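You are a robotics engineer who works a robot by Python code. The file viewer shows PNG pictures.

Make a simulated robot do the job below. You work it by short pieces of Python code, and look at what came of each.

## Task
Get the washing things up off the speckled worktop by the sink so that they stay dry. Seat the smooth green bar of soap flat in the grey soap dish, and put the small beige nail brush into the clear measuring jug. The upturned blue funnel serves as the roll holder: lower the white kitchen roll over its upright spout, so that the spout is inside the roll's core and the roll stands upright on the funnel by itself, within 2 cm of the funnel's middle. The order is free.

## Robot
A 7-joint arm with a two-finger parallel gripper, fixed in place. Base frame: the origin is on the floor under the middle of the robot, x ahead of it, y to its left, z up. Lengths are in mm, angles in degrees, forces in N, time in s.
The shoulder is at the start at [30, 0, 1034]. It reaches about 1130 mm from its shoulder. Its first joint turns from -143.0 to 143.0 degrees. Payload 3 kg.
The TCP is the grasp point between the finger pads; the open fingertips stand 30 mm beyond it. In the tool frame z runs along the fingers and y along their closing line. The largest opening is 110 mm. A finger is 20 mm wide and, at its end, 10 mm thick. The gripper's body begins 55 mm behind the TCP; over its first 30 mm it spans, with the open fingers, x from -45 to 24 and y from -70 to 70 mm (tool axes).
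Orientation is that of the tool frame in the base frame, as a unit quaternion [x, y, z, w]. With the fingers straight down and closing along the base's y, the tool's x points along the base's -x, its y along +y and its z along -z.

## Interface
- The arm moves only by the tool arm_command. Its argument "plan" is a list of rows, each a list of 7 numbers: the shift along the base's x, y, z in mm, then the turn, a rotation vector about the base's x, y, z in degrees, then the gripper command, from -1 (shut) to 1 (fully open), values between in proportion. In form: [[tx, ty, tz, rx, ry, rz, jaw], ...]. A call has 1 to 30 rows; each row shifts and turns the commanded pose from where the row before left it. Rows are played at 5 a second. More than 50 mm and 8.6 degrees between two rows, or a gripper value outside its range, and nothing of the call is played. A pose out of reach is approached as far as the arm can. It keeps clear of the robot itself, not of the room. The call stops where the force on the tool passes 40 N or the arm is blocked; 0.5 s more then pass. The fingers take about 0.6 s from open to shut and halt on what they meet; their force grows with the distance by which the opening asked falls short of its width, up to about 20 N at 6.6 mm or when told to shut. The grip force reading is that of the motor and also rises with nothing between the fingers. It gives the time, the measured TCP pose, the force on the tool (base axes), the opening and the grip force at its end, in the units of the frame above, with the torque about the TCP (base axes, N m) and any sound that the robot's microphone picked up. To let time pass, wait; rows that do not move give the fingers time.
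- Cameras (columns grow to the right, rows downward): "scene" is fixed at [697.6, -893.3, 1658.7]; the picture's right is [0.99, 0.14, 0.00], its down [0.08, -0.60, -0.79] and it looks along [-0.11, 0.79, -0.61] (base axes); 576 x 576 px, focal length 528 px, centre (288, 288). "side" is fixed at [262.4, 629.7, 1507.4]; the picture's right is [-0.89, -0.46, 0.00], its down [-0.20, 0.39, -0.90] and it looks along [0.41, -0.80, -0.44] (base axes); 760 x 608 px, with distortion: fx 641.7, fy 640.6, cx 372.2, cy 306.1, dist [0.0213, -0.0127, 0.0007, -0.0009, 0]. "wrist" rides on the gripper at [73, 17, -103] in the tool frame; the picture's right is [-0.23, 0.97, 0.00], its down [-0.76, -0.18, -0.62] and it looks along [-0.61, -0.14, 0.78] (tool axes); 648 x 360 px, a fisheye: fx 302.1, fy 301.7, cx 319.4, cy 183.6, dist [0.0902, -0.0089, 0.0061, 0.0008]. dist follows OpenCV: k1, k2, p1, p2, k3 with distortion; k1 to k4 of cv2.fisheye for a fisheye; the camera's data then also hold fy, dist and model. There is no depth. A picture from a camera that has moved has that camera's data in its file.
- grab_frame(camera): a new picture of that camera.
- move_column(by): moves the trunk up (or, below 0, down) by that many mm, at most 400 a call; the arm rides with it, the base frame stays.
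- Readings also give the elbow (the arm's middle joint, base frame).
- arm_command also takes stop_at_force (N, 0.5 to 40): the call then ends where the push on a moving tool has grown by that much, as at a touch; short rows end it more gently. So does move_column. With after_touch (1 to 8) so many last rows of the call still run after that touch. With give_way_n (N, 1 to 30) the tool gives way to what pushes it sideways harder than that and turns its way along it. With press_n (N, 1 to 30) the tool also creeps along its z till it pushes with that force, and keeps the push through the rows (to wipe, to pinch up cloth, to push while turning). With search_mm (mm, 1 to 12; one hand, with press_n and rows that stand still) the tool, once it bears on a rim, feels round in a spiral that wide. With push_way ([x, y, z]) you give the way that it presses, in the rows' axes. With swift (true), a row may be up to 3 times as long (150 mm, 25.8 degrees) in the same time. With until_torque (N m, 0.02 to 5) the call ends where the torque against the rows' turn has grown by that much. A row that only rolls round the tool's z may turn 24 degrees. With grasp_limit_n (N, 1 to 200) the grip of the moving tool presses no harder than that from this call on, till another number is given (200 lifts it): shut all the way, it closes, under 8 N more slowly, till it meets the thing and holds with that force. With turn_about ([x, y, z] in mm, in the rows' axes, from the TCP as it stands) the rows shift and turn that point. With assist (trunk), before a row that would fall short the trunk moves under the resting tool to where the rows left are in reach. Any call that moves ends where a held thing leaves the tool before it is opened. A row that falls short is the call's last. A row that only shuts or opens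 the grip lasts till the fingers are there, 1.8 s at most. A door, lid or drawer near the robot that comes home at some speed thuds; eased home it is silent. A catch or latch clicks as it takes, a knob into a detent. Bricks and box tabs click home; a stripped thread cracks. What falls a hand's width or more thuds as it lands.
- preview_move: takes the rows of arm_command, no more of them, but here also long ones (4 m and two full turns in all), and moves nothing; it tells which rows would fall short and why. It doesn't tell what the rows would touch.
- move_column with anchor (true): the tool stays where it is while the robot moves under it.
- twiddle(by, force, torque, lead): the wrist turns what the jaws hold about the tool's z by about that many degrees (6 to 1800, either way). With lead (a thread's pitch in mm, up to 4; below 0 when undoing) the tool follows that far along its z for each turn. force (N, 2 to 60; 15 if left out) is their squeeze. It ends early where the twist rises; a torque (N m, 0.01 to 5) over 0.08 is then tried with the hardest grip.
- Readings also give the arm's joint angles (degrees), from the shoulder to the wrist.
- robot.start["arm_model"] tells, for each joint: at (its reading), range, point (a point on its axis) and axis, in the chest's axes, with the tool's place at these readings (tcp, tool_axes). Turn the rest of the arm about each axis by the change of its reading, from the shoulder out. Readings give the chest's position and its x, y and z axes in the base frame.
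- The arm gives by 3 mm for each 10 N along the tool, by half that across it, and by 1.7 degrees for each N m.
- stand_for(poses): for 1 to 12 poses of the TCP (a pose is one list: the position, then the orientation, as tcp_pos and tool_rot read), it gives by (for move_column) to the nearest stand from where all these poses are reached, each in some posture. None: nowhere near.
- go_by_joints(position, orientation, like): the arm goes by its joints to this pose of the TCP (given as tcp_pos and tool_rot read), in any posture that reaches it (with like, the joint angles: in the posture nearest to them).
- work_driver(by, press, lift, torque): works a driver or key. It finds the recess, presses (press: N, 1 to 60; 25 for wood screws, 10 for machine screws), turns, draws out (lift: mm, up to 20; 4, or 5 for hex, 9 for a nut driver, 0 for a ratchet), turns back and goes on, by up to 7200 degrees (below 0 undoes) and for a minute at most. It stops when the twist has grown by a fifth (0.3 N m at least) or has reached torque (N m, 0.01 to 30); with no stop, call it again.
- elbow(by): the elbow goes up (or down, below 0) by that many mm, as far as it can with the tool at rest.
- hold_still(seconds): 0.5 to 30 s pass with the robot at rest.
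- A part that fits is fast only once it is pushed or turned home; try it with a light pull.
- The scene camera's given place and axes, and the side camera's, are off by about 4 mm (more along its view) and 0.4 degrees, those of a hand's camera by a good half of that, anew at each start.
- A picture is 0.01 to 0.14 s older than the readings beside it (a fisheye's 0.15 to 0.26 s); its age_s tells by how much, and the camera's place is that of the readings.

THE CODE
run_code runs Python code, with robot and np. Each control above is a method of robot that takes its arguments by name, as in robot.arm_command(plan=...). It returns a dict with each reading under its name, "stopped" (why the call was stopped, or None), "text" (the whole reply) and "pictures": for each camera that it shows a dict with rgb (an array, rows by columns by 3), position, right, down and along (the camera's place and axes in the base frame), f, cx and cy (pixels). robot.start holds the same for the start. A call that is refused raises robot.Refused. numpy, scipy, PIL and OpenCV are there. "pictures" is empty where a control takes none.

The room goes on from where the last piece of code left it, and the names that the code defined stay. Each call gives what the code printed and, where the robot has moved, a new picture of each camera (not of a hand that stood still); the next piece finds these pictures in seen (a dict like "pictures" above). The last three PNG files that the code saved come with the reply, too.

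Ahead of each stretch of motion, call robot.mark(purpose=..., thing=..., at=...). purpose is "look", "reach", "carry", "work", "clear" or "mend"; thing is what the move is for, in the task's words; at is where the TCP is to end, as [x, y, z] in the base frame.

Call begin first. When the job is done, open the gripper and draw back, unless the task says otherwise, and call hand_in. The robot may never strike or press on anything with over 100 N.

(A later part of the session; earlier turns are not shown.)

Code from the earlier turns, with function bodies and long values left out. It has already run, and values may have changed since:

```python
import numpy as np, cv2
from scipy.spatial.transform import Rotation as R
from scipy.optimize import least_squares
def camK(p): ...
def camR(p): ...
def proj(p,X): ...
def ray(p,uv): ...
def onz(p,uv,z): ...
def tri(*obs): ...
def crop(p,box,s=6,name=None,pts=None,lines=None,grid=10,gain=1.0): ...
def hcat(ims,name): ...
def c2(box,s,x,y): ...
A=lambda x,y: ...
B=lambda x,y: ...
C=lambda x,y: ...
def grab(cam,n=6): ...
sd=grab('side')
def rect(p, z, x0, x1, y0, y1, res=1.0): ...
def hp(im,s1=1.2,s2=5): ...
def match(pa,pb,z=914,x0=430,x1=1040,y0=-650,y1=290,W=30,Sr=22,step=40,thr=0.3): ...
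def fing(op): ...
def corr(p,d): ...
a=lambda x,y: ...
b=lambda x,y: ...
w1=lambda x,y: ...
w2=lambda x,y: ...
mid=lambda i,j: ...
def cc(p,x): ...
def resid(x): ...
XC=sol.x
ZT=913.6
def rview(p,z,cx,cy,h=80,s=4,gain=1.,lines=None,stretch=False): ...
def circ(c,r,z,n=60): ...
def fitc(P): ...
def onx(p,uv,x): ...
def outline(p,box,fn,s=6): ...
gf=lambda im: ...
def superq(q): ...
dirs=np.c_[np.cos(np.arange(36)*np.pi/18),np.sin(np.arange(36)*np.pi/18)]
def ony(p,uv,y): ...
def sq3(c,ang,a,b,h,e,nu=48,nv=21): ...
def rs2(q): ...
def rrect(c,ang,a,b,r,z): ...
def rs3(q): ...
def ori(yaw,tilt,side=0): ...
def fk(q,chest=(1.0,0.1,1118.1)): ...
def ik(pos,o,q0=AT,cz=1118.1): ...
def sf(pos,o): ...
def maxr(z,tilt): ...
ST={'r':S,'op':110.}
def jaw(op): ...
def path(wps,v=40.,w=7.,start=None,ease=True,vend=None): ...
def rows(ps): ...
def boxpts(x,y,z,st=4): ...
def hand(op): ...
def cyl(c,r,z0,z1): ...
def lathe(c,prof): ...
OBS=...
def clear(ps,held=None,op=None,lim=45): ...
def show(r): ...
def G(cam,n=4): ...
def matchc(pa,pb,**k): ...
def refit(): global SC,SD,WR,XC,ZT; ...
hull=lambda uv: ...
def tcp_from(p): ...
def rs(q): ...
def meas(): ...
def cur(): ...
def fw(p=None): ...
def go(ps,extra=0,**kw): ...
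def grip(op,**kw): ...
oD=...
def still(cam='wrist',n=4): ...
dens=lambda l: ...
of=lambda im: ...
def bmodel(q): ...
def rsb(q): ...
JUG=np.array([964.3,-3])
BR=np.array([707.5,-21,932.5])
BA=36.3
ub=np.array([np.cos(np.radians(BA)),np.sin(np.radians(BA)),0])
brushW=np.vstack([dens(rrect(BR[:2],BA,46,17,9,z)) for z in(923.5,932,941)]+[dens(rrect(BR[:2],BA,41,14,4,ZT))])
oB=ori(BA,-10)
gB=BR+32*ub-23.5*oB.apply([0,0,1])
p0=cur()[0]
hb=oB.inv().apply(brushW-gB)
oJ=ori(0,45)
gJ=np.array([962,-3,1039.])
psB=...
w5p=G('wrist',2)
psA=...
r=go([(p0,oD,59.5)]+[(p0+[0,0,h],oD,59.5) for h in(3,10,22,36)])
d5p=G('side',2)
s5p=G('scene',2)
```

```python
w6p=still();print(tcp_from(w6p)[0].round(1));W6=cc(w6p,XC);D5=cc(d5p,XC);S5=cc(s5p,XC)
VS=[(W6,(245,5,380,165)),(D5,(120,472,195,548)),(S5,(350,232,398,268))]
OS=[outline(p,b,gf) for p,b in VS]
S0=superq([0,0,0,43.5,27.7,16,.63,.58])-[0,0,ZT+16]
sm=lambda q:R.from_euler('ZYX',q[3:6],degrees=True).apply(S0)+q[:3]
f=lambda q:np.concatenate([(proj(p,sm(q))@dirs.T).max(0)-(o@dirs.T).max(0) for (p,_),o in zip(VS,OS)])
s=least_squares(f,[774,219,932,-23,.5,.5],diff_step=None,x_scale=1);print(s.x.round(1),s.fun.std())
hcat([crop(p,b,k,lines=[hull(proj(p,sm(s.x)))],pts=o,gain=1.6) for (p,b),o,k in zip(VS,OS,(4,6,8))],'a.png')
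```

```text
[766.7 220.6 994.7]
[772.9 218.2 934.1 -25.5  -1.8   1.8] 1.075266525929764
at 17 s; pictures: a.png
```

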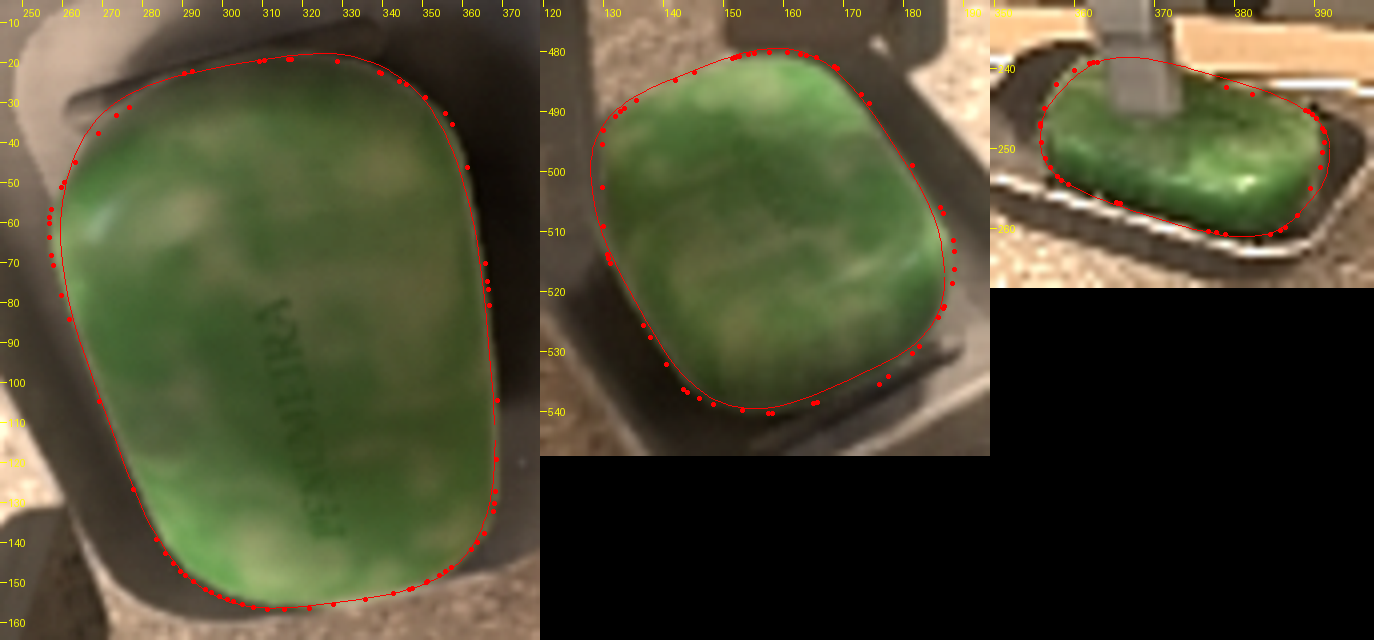

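```python
ST['cmd']=(np.array([767.3,220.6,994.5]),oD);p1=cur()[0]
psA=path([(p1+[-5,-10,20],ori(-21,14),59.5),((738,110,1027),ori(5,4),59.5),(gB+[-2,12,62],ori(34,-9),59.5),(gB+[0,0,38],oB,59.5)],v=34,w=7,vend=.3)
print(len(psA),clear(psA));tx=robot.preview_move(plan=rows(psA))['text'];print(tx)
if tx.startswith('every'):
    robot.mark(purpose='reach',thing='small beige nail brush',at=[float(v) for v in gB.round(1)])
    r=go(psA)
    w7p=still();print(tcp_from(w7p)[0].round(1));W7=cc(w7p,XC);d7p=G('side',2)
    Ma=matchc(sd,w7p,step=20,W=18);print(len(Ma),np.median([m[3] for m in Ma],0).round(2))
    BQ=[707.5,-21,BA,46,17,923.5,941]
    hcat([crop(W7,(220,0,420,180),4,lines=[hull(proj(W7,bmodel(BQ)))],pts=proj(W7,fw(w7p)),grid=20),crop(d7p,(260,330,360,450),6,pts=proj(cc(d7p,XC),fw(w7p)))],'a.png')
```

```text
15 {('fing', 'dish'): (31.4, 0), ('pod', 'jug'): (31.4, 14)}
every row is in reach
time: 20.5
tcp_pos: [735.8, 1.7, 990.9]
tool_rot: [-0.312, 0.946, -0.027, -0.085]
ft_force: [-0.7, -0.3, 0.1]
torque: [0.0, -0.01, 0.01]
opening: 59.1
gripper_force: 0.0
joint angles: [16.5, 26.8, -12.7, 1.4, -0.6, 34.0, -28.2]
elbow: [538.2, -5.0, 1281.2]
joints allow a turn about the tool's z of: [210.0, -140.0]
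trunk travel left (down, up): [-412.0, 78.0]
chest position: [1.3, -0.6, 1115.9]
chest axes: [[1.0, 0.0, -0.0007], [0.0, 1.0, -0.0001], [0.0007, 0.0001, 1.0]]
err [-0.8  1.3 -2.7] [-0.05  0.25  0.2 ]
[736.3   1.2 992.2]
178 [ 0.94 -1.13  0.  ]
at 20 s; pictures: scene, wrist, side, a.png
```

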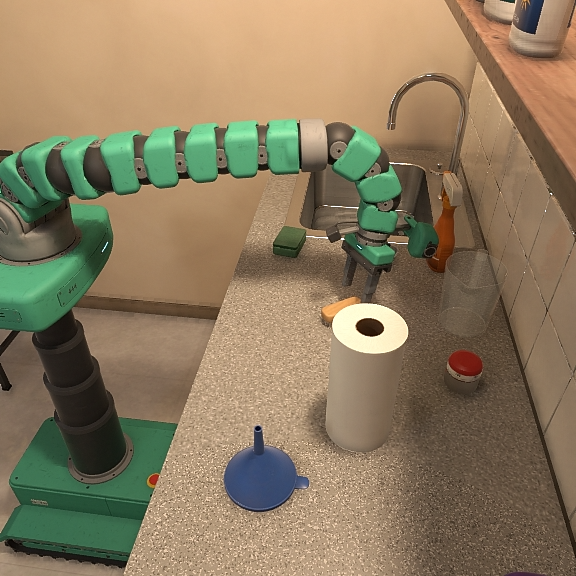

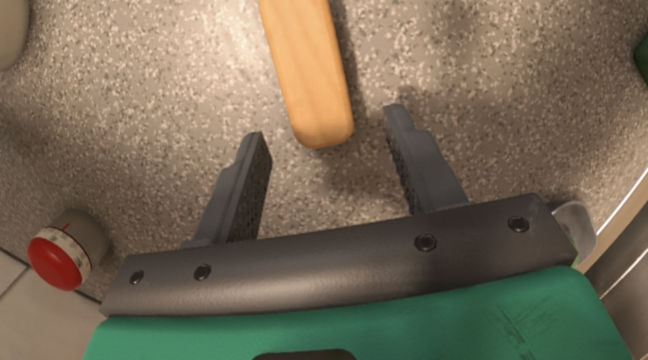

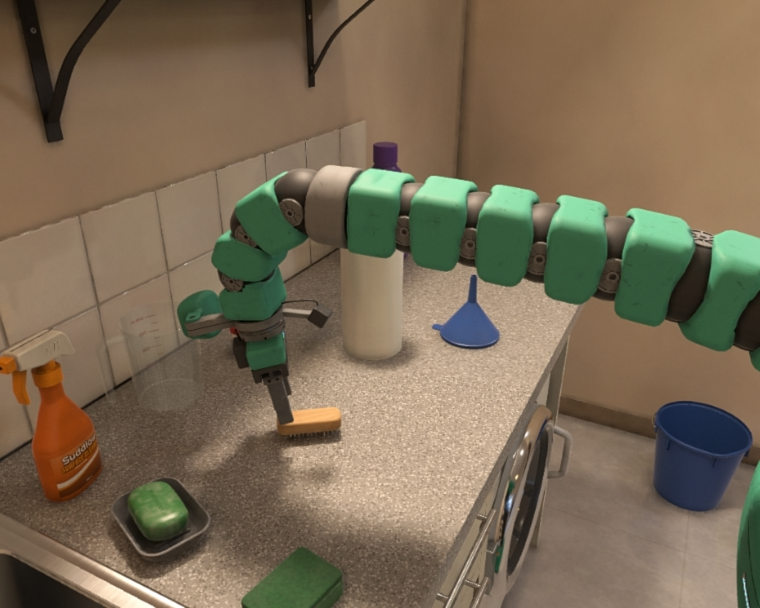

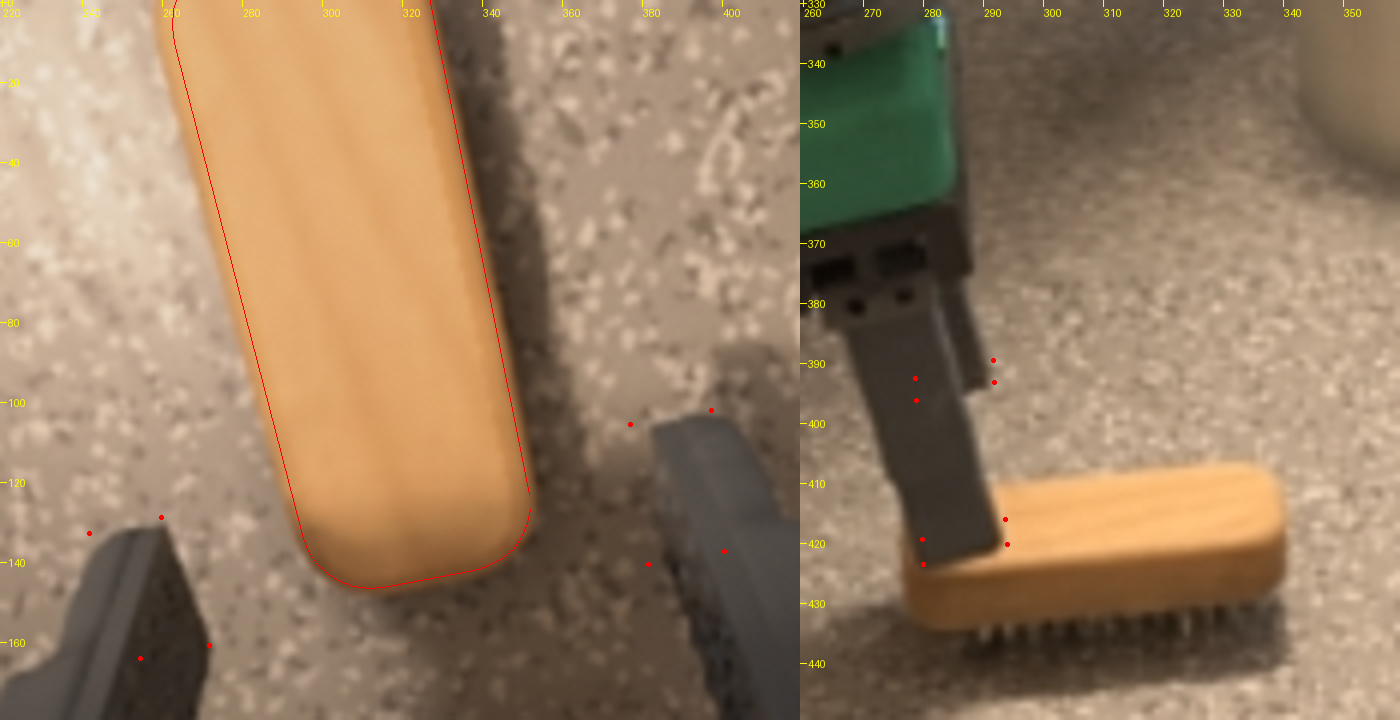

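```python
g=gB+oB.apply([0,-2,0])+[0,0,1]
ps=path([(g,oB,59.5)],v=18,vend=.35);r=go(ps)
if r['stopped'] is None:
    r=grip(0,grasp_limit_n=18)
    w8p=G('wrist',2);pg,og=tcp_from(w8p);hb=og.inv().apply(brushW-pg);hb[:,1]-=hb[:,1].mean()
    if 30<r['opening']<40:
        psB=path([(g+[-3,0,40],ori(35,-7),0),((800,-3,1112),ori(15,24),0),((895,-3,1163),ori(2,44),0),((958,-3.5,1152),ori(0,50),0)],v=36,vend=.3)
        c=clear(psB,hb,36);tx=robot.preview_move(plan=rows(psB))['text'];print(len(psB),c,tx)
        if tx.startswith('every') and c.get(('held','jug'),(99,))[0]>14:
            robot.mark(purpose='carry',thing='nail brush to the clear measuring jug',at=[float(v) for v in gJ])
            r=go(psB)
```

```text
time: 22.2
tcp_pos: [737.2, -0.9, 955.6]
tool_rot: [-0.311, 0.946, -0.026, -0.083]
ft_force: [-0.2, -0.1, -0.1]
torque: [-0.04, -0.01, 0.02]
opening: 59.1
gripper_force: 0.0
joint angles: [16.5, 27.6, -12.8, 2.0, -1.5, 32.5, -28.0]
elbow: [544.3, -5.8, 1259.5]
joints allow a turn about the tool's z of: [210.0, -140.0]
trunk travel left (down, up): [-412.0, 78.0]
chest position: [1.5, -0.7, 1115.9]
chest axes: [[1.0, 0.0, -0.0008], [0.0, 1.0, 0.0], [0.0008, 0.0, 1.0]]
err [-0.6  0.4 -1. ] [0.12 0.07 0.08]
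time: 23.3
tcp_pos: [736.9, -1.9, 957.1]
tool_rot: [-0.312, 0.946, -0.026, -0.086]
ft_force: [1.4, -0.3, 2.4]
mean force: [0.26, 0.0, 0.13]
torque: [-0.06, 0.06, 0.01]
opening: 35.3
gripper_force: 17.2
joint angles: [16.5, 27.6, -12.7, 1.9, -1.6, 32.6, -28.0]
elbow: [543.2, -6.2, 1255.6]
joints allow a turn about the tool's z of: [210.0, -140.0]
trunk travel left (down, up): [-412.0, 78.0]
chest position: [1.5, -0.7, 1115.9]
chest axes: [[1.0, 0.0, -0.0008], [0.0, 1.0, 0.0], [0.0008, 0.0, 1.0]]
17 {('pod', 'jug'): (20.7, 0), ('fing', 'table'): (16.3, 0), ('held', 'table'): (1.5, 0), ('held', 'jug'): (19.7, 13)} every row is in reach
time: 27.0
tcp_pos: [957.5, -5.6, 1151.3]
tool_rot: [-0.002, 0.907, 0.002, 0.421]
ft_force: [0.6, 0.0, -1.0]
torque: [0.01, 0.0, -0.01]
opening: 35.3
gripper_force: 17.1
joint angles: [12.0, 25.7, -7.9, 1.7, -0.1, 15.2, 4.8]
elbow: [537.4, -17.1, 1309.7]
joints allow a turn about the tool's z of: [180.0, -180.0]
trunk travel left (down, up): [-412.0, 78.0]
chest position: [1.7, -0.6, 1115.9]
chest axes: [[1.0, 0.0, -0.001], [0.0, 1.0, -0.0001], [0.001, 0.0001, 1.0]]
err [-0.5 -2.1 -0.7] [0.11 0.2  0.3 ]
at 27 s; pictures: scene, wrist, side
```

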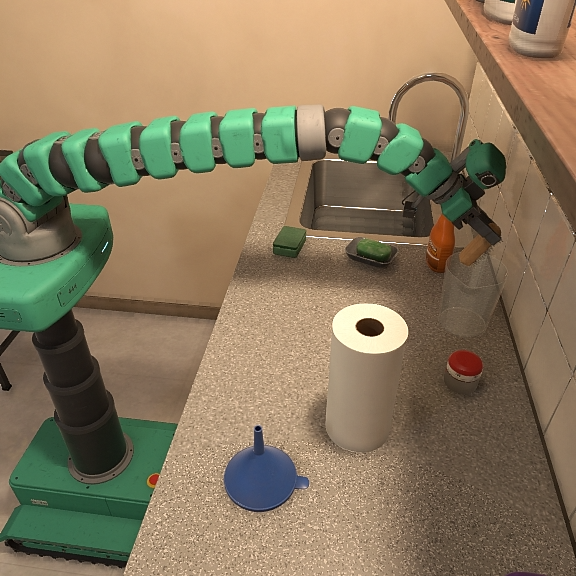

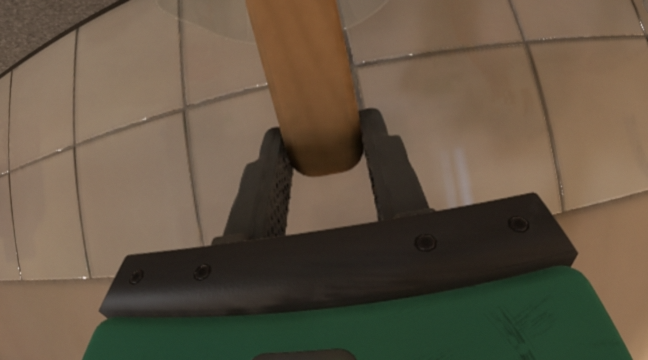

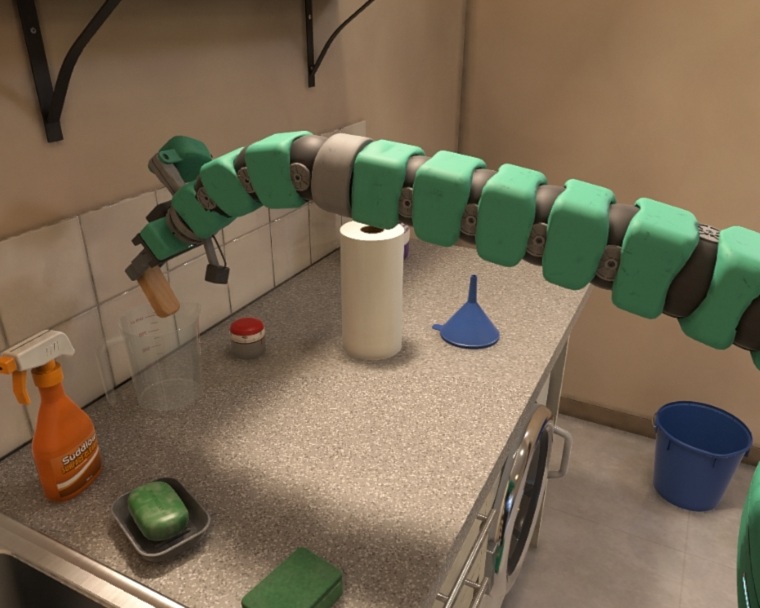

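```python
w9p=still();p9,o9=tcp_from(w9p);print(p9.round(1),cur()[0]);W9=cc(w9p,XC);D9=cc(G('side',3),XC);S9=cc(G('scene',3),XC)
nw=3*len(dens(rrect(BR[:2],BA,46,17,9,0)))
Hw=o9.apply(hb)+p9;rim=circ(JUG,57,1054)
hcat([crop(D9,(105,235,215,350),6,lines=[hull(proj(D9,Hw[:nw])),proj(D9,rim)],pts=proj(D9,fw(w9p)),gain=1.5),crop(S9,(435,195,525,300),7,lines=[hull(proj(S9,Hw[:nw])),hull(proj(S9,Hw[nw:])),proj(S9,rim)],pts=proj(S9,fw(w9p)),gain=1.5)],'a.png')
crop(W9,(130,0,450,200),4,'b.png',lines=[hull(proj(W9,Hw[:nw])),proj(W9,rim)],pts=proj(W9,fw(w9p)),gain=1.7,grid=20)
psC=path([((960,-2.5,1095),ori(0,47.5),0),((961.5,-2.5,1039),ori(0,45),0)],v=16,vend=.25)
print(len(psC),clear(psC,hb,36),clear(psC[-1:],None,46));print(robot.preview_move(plan=rows(psC))['text'])
print('lowest',(psC[-1][1].apply(hb)+psC[-1][0])[:,2].min())
```

```text
[ 958.7   -3.9 1152.3] [ 958.    -3.5 1152. ]
13 {('held', 'jug'): (10.5, 12), ('fing', 'jug'): (8.7, 12), ('body', 'jug'): (7.1, 12), ('held', 'table'): (39.5, 12)} {('body', 'jug'): (7.1, 0), ('fing', 'jug'): (5.8, 0)}
every row is in reach
lowest 948.6507398514395
at 27 s; pictures: scene, wrist, side, a.png, b.png
```

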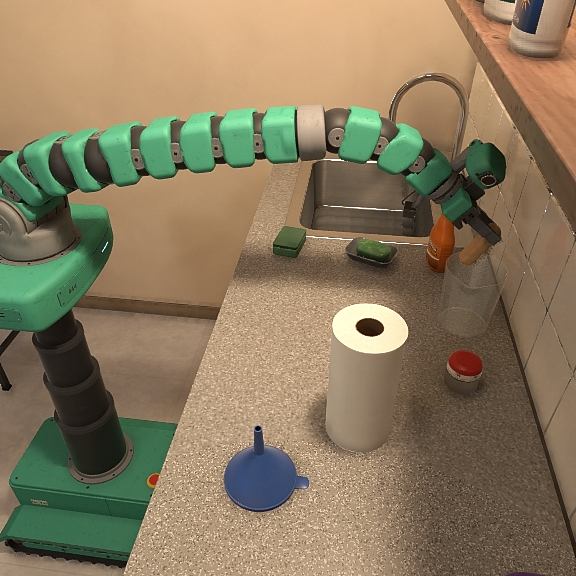

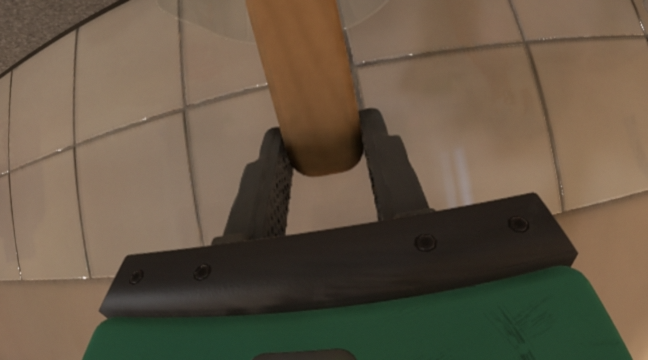

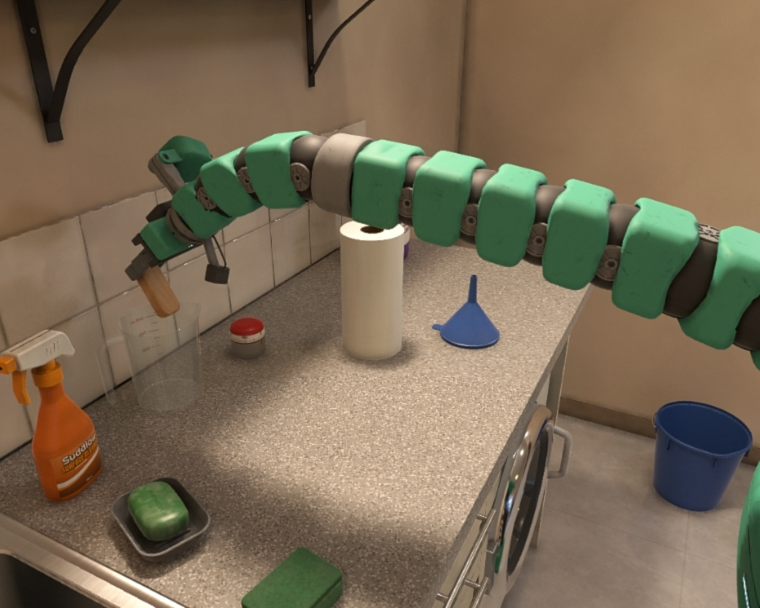

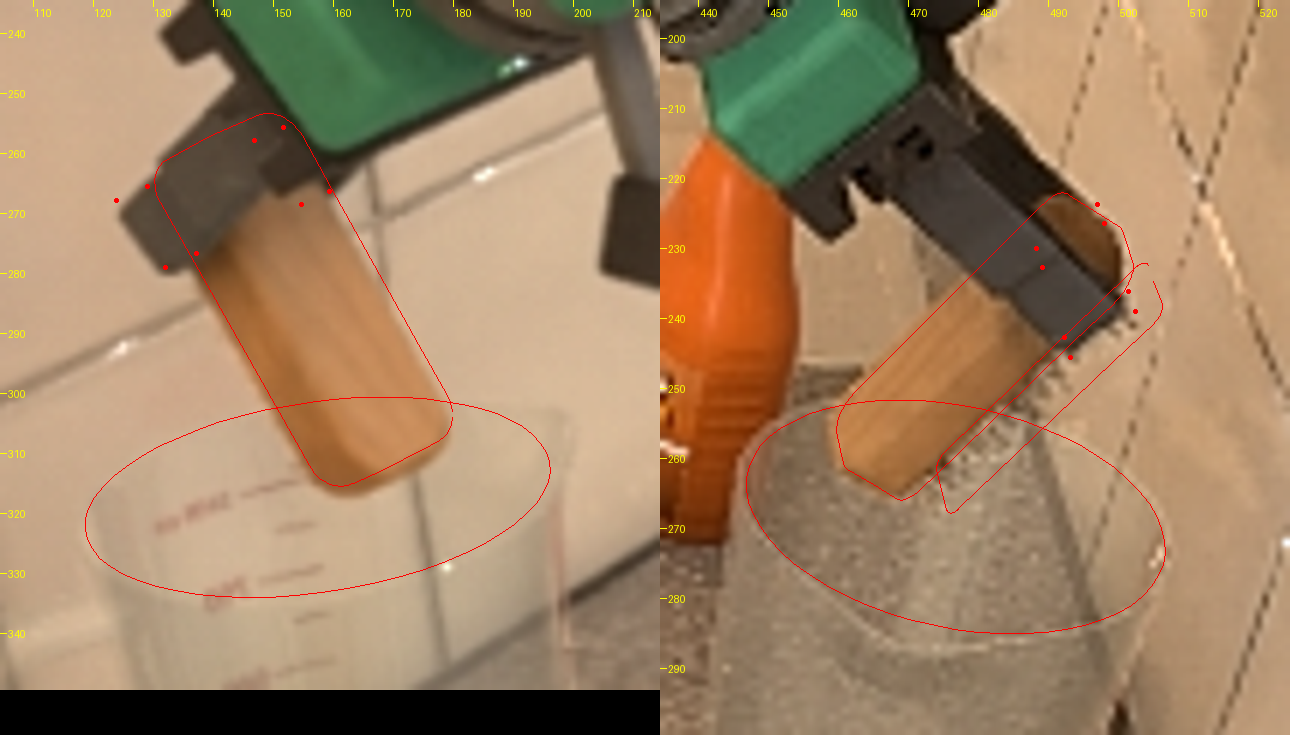

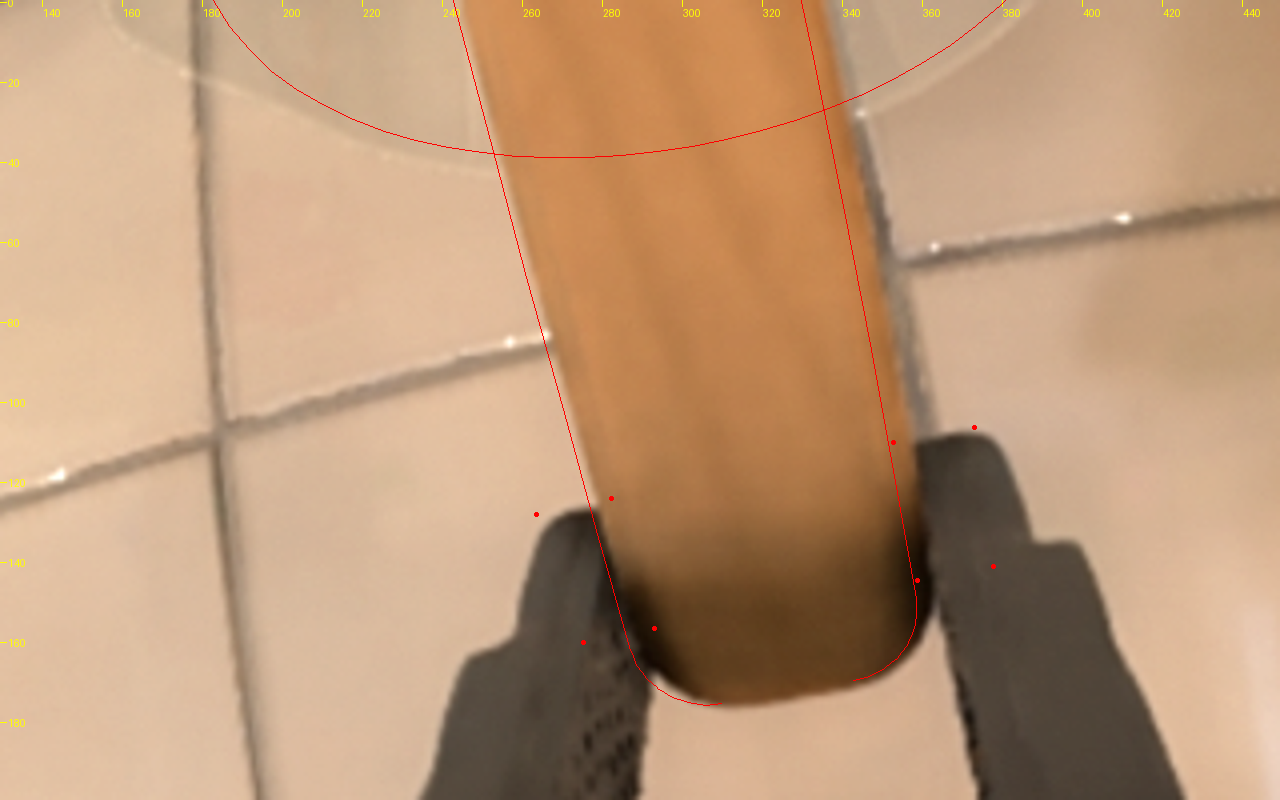

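```python
psC=path([((960.5,-3,1095),ori(0,47.5),0),((962,-3,1040),ori(0,45),0)],v=18,vend=.25)
robot.mark(purpose='carry',thing='nail brush into the clear measuring jug',at=[962.,-3.,1040.])
r=go(psC)
wp=still();p9,o9=tcp_from(wp);print(p9.round(1));D9=cc(G('side',3),XC);S9=cc(G('scene',3),XC)
hcat([crop(D9,(95,290,225,420),6,gain=1.6),crop(S9,(420,225,525,345),6,gain=1.6)],'a.png')
```

```text
time: 29.6
tcp_pos: [960.5, -4.0, 1040.0]
tool_rot: [-0.002, 0.924, 0.0, 0.382]
ft_force: [-0.1, -0.1, -0.4]
torque: [-0.01, 0.04, -0.02]
opening: 35.3
gripper_force: 17.5
joint angles: [11.4, 29.8, -7.7, -0.5, -3.4, 15.9, 5.0]
elbow: [555.8, -20.4, 1222.8]
joints allow a turn about the tool's z of: [180.0, -170.0]
trunk travel left (down, up): [-412.0, 78.0]
chest position: [1.6, -0.7, 1116.5]
chest axes: [[1.0, 0.0, -0.0009], [0.0, 1.0, 0.0], [0.0009, 0.0, 1.0]]
err [-1.5 -1.   0. ] [-0.09  0.08  0.21]
[ 961.7   -3.8 1039.2]
at 30 s; pictures: scene, wrist, side, a.png
```

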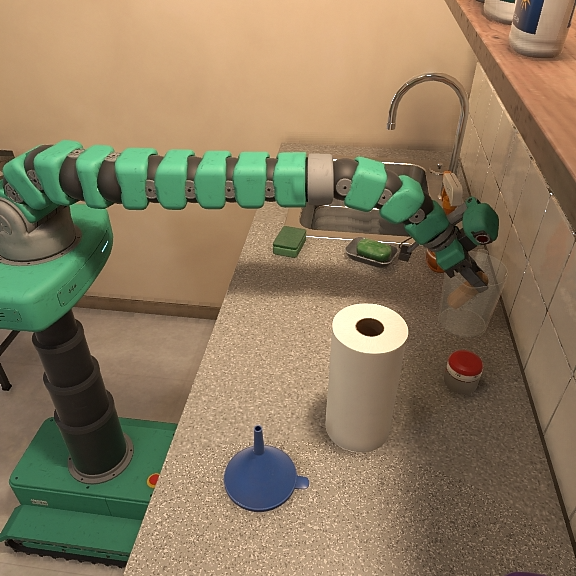

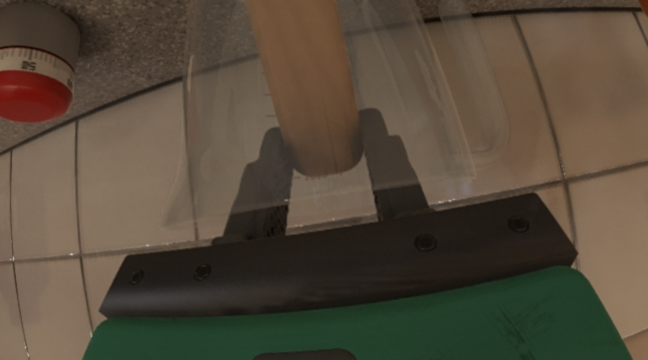

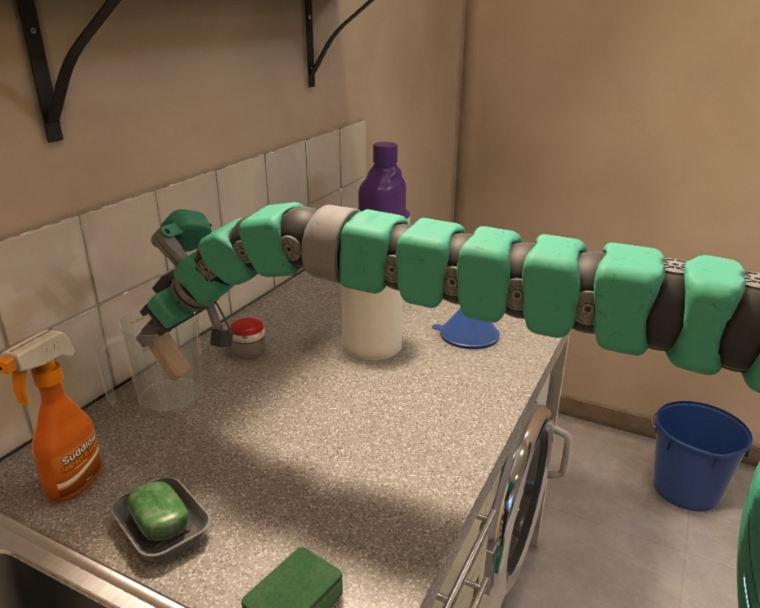

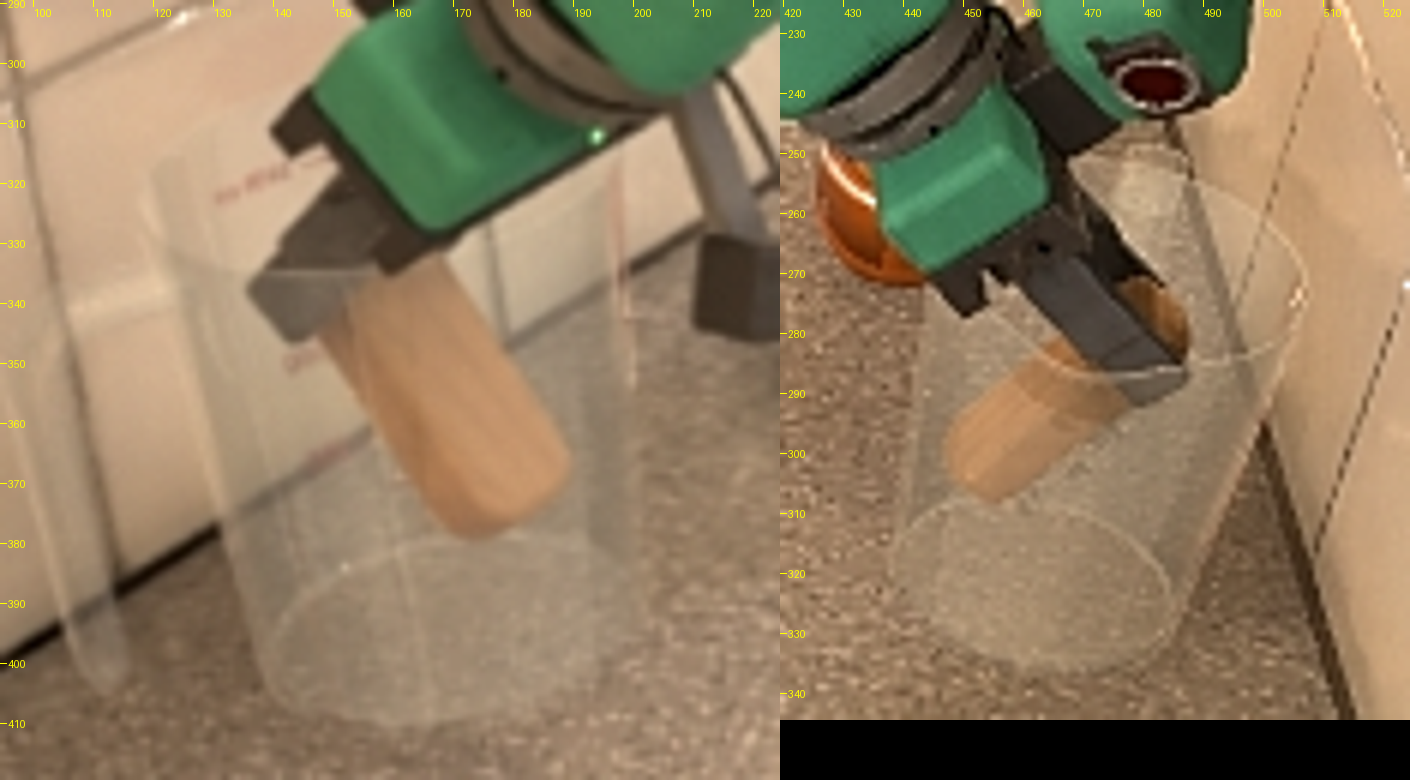

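```python
robot.mark(purpose='clear',thing='nail brush in the clear measuring jug',at=[962.,-3.,1116.])
r=grip(42.5)
Dq=G('side',1);Sq=G('scene',1);Wq=G('wrist',1)
patch=Wq['rgb'][120:150,300:340].reshape(-1,3).mean(0);old=wp['rgb'][120:150,300:340].reshape(-1,3).mean(0);print(patch,old)
hcat([crop(Dq,(95,290,225,420),6,gain=1.6),crop(Sq,(420,225,525,345),6,gain=1.6)],'a.png')
if r['opening']>40:
    r=robot.move_column(by=76);ST['r']=r;show(r)
    ST['cmd']=(cur()[0]+[0,0,76],cur()[1])
    Dq=G('side',2);Sq=G('scene',2)
    hcat([crop(Dq,(95,290,225,420),6,gain=1.6),crop(Sq,(420,225,525,345),6,gain=1.6)],'b.png')
```

```text
time: 30.1
tcp_pos: [960.4, -3.4, 1040.3]
tool_rot: [-0.003, 0.924, 0.001, 0.382]
ft_force: [-0.3, -0.3, -0.3]
mean force: [-0.15, -0.17, -0.48]
torque: [-0.01, 0.01, 0.0]
opening: 42.2
gripper_force: 0.0
joint angles: [11.3, 29.8, -7.6, -0.5, -3.5, 16.0, 5.1]
elbow: [556.8, -17.1, 1224.3]
joints allow a turn about the tool's z of: [180.0, -170.0]
trunk travel left (down, up): [-412.0, 78.0]
chest position: [1.6, -0.7, 1116.5]
chest axes: [[1.0, 0.0, -0.0009], [0.0, 1.0, 0.0], [0.0009, 0.0, 1.0]]
[121.50916667 105.305       89.71333333] [91.14916667 68.58916667 50.38333333]
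time: 32.0
tcp_pos: [960.3, -3.2, 1114.9]
tool_rot: [-0.003, 0.924, 0.001, 0.382]
ft_force: [-0.3, 0.5, -0.1]
torque: [-0.01, 0.03, 0.03]
opening: 42.2
gripper_force: 0.0
joint angles: [11.6, 29.8, -7.8, -0.4, -3.6, 15.9, 5.2]
elbow: [554.2, -16.7, 1303.8]
trunk travel left (down, up): [-488.0, 2.0]
chest position: [1.3, -0.6, 1192.5]
chest axes: [[1.0, 0.0, -0.001], [0.0, 1.0, 0.0], [0.001, 0.0, 1.0]]
at 32 s; pictures: scene, wrist, side, a.png, b.png
```

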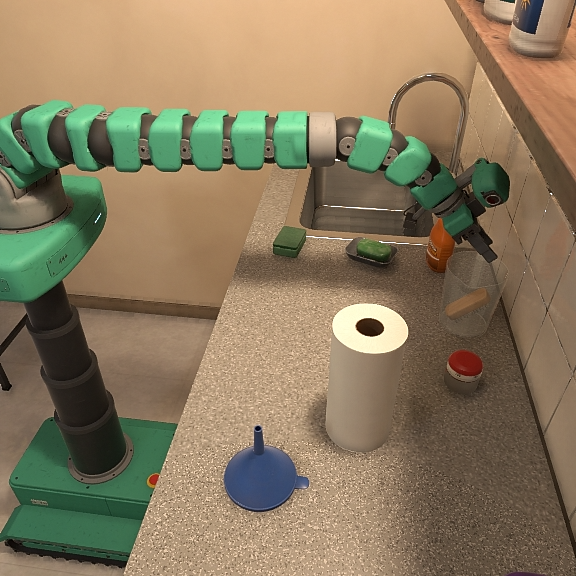

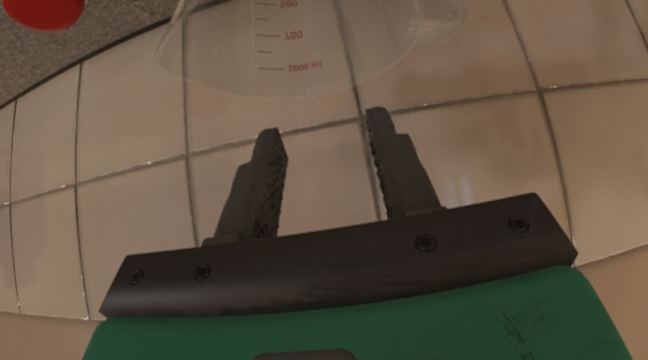

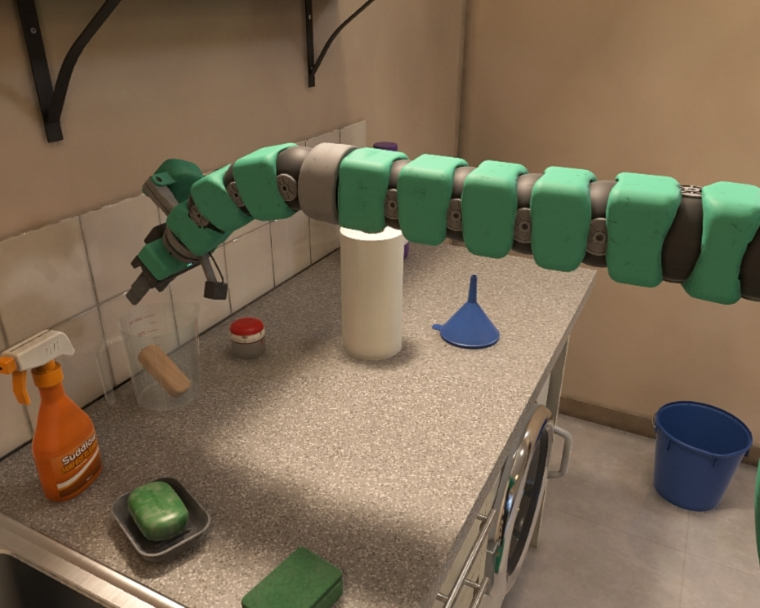

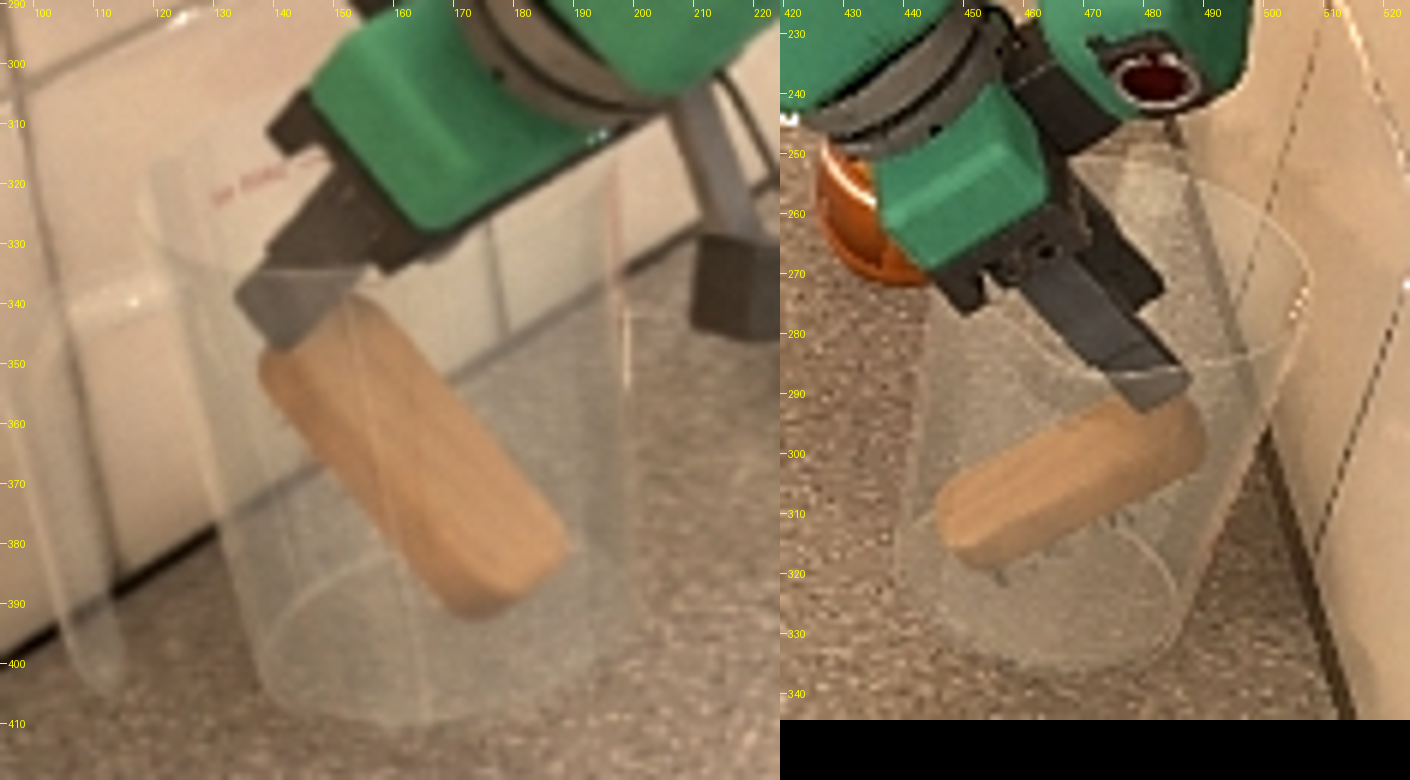

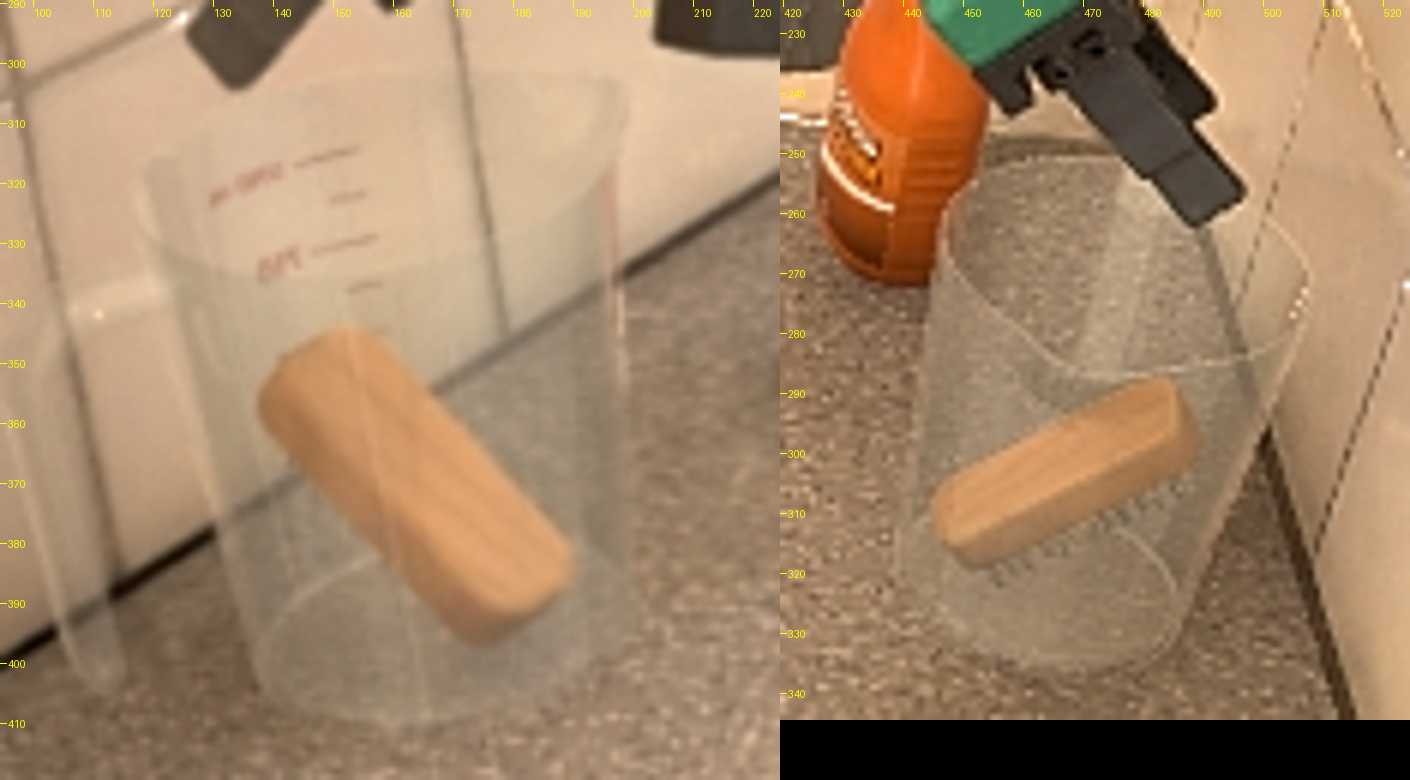

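```python
ROLL=XC[22:24].copy();FUN=XC[19:21].copy();ZR=XC[24];ZF=XC[21];print(ROLL,FUN,ZR,ZF,ZT)
OBS['funnel']=lathe(FUN,[(58,ZT),(57,ZT+4),(8,ZT+69),(6,ZF),(0,ZF)])
OBS['roll']=lathe(ROLL,[(55.2,ZT),(55.2,ZR),(21,ZR),(21,ZT)])
def lean(yaw,t,az): a=np.radians(az);return R.from_rotvec(-np.radians(t)*np.array([-np.sin(a),np.cos(a),0]))*ori(yaw,0)
azR=np.degrees(np.arctan2(ROLL[1],ROLL[0]-30));azF=np.degrees(np.arctan2(FUN[1],FUN[0]-30))
uv_=lambda a:np.array([np.cos(np.radians(a)),np.sin(np.radians(a)),0])
oR=ori(azR+90,0);gR=np.r_[ROLL,ZR-28]-36.8*uv_(azR)
oF=ori(azF+90,0);gFup=np.r_[FUN,ZR-28+(ZF-ZT)+16]-36.8*uv_(azF);gF=gFup.copy();gF[2]=ZR-28+52
pre=gR+[0,0,76]-2*uv_(azR)
psD=path([((900,-30,1158),lean(8,40,-2),45),((745,-215,1203),lean(55,13,-16),56),(pre,lean(azR+90,3.5,azR),56)],v=36,vend=.3)
psE=path([(gR+[0,0,40],lean(azR+90,0.5,azR),56),(gR,oR,56)],v=18,start=psD[-1])
print(len(psD),clear(psD),clear(psE));print(gR,gFup)
print(robot.preview_move(plan=rows(psD+psE[1:]))['text'])
print(robot.preview_move(plan=rows(psD[::2]+[psD[-1],(gR,oR,56),(gR+[0,0,30],oR,0),(gR+[-50,-25,120],ori(azR+85,0),0),(gFup,oF,0),(gF,oF,0),(gF+[0,0,90],oF,56)]))['text'])
print(robot.preview_move(plan=rows(psD+[(gR+[0,0,76],oR,56),(gR+8*uv_(azR),oR,56)]))['text'])
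```

```text
[ 749.98551745 -305.22892083] [ 601.16660308 -428.8262593 ] 1138.7048133522935 1034.5613519506885 909.1026351180886
18 {('fing', 'jug'): (41.1, 0), ('fing', 'roll'): (19.0, 17)} {('fing', 'roll'): (7.7, 8), ('body', 'roll'): (27.0, 8)}
[ 716.10439564 -290.8654399  1110.70481335] [ 571.73776837 -406.73138009 1252.16353018]
every row is in reach
every row is in reach
every row is in reach
at 32 s; pictures: scene, wrist, side
```

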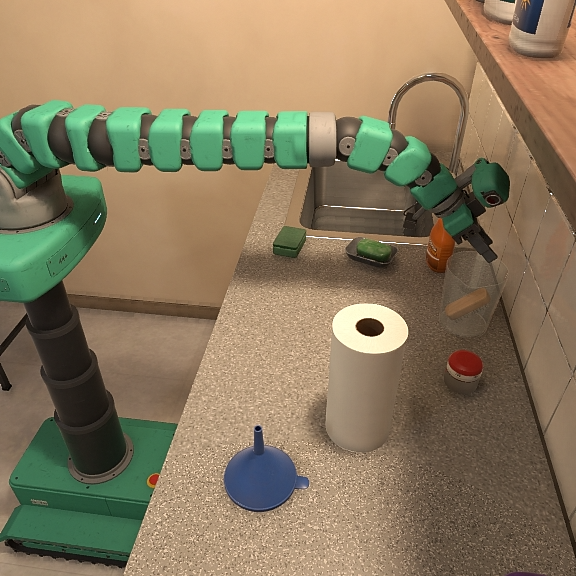

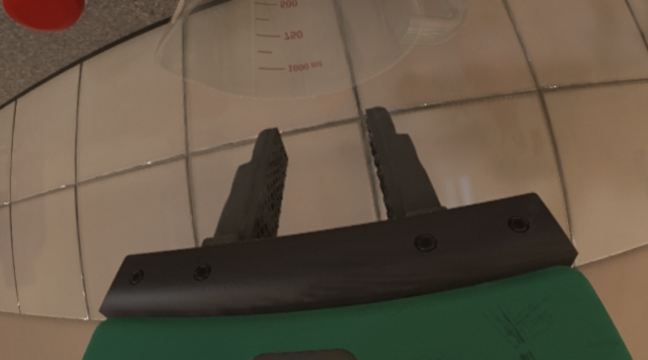

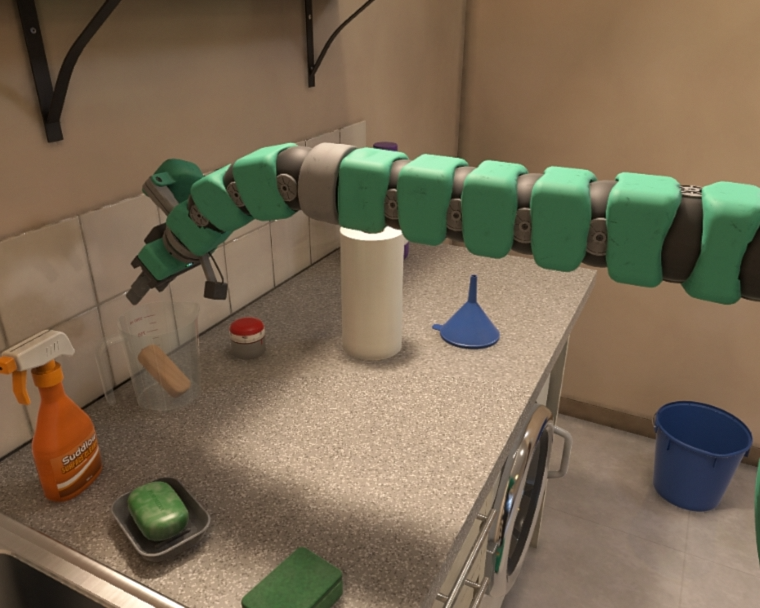

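```python
pre=gR+[0,0,76]-1*uv_(azR)
psD=path([((900,-30,1158),lean(8,40,-2),45),((745,-215,1203),lean(55,12,-16),56),(pre,lean(azR+90,2,azR),56)],v=36,vend=.3)
robot.mark(purpose='reach',thing='white kitchen roll',at=[float(v) for v in gR.round(1)])
r=go(psD)
wa=still();pa_,oa=tcp_from(wa);print(pa_.round(1),pre.round(1));WA=cc(wa,XC);DA=cc(G('side',2),XC);SA=cc(G('scene',2),XC)
L=[circ(ROLL,55.2,ZR),circ(ROLL,21.2,ZR)]
crop(WA,(130,0,450,200),4,'a.png',lines=[proj(WA,l) for l in L],pts=proj(WA,fw(wa)),grid=20)
hcat([crop(DA,(330,150,430,250),7,lines=[proj(DA,l) for l in L],pts=proj(DA,fw(wa))),crop(SA,(305,250,415,360),6,lines=[proj(SA,l) for l in L],pts=proj(SA,fw(wa)))],'b.png')
```

```text
time: 35.8
tcp_pos: [715.4, -291.1, 1186.4]
tool_rot: [-0.552, 0.834, -0.014, 0.01]
ft_force: [-0.1, 0.0, -0.5]
torque: [-0.01, 0.0, 0.0]
opening: 55.1
gripper_force: 0.0
joint angles: [34.4, 24.6, -7.3, -0.1, 4.2, 34.7, -86.3]
elbow: [480.0, -209.8, 1427.3]
joints allow a turn about the tool's z of: [270.0, -80.0]
trunk travel left (down, up): [-488.0, 2.0]
chest position: [1.0, -0.6, 1192.2]
chest axes: [[1.0, 0.0, -0.0007], [0.0, 1.0, 0.0], [0.0007, 0.0, 1.0]]
err [ 0.2 -0.6 -0.3] [ 0.08  0.   -0.03]
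[ 714.4 -289.1 1185.9] [ 715.2 -290.5 1186.7]
at 36 s; pictures: scene, wrist, side, a.png, b.png
```

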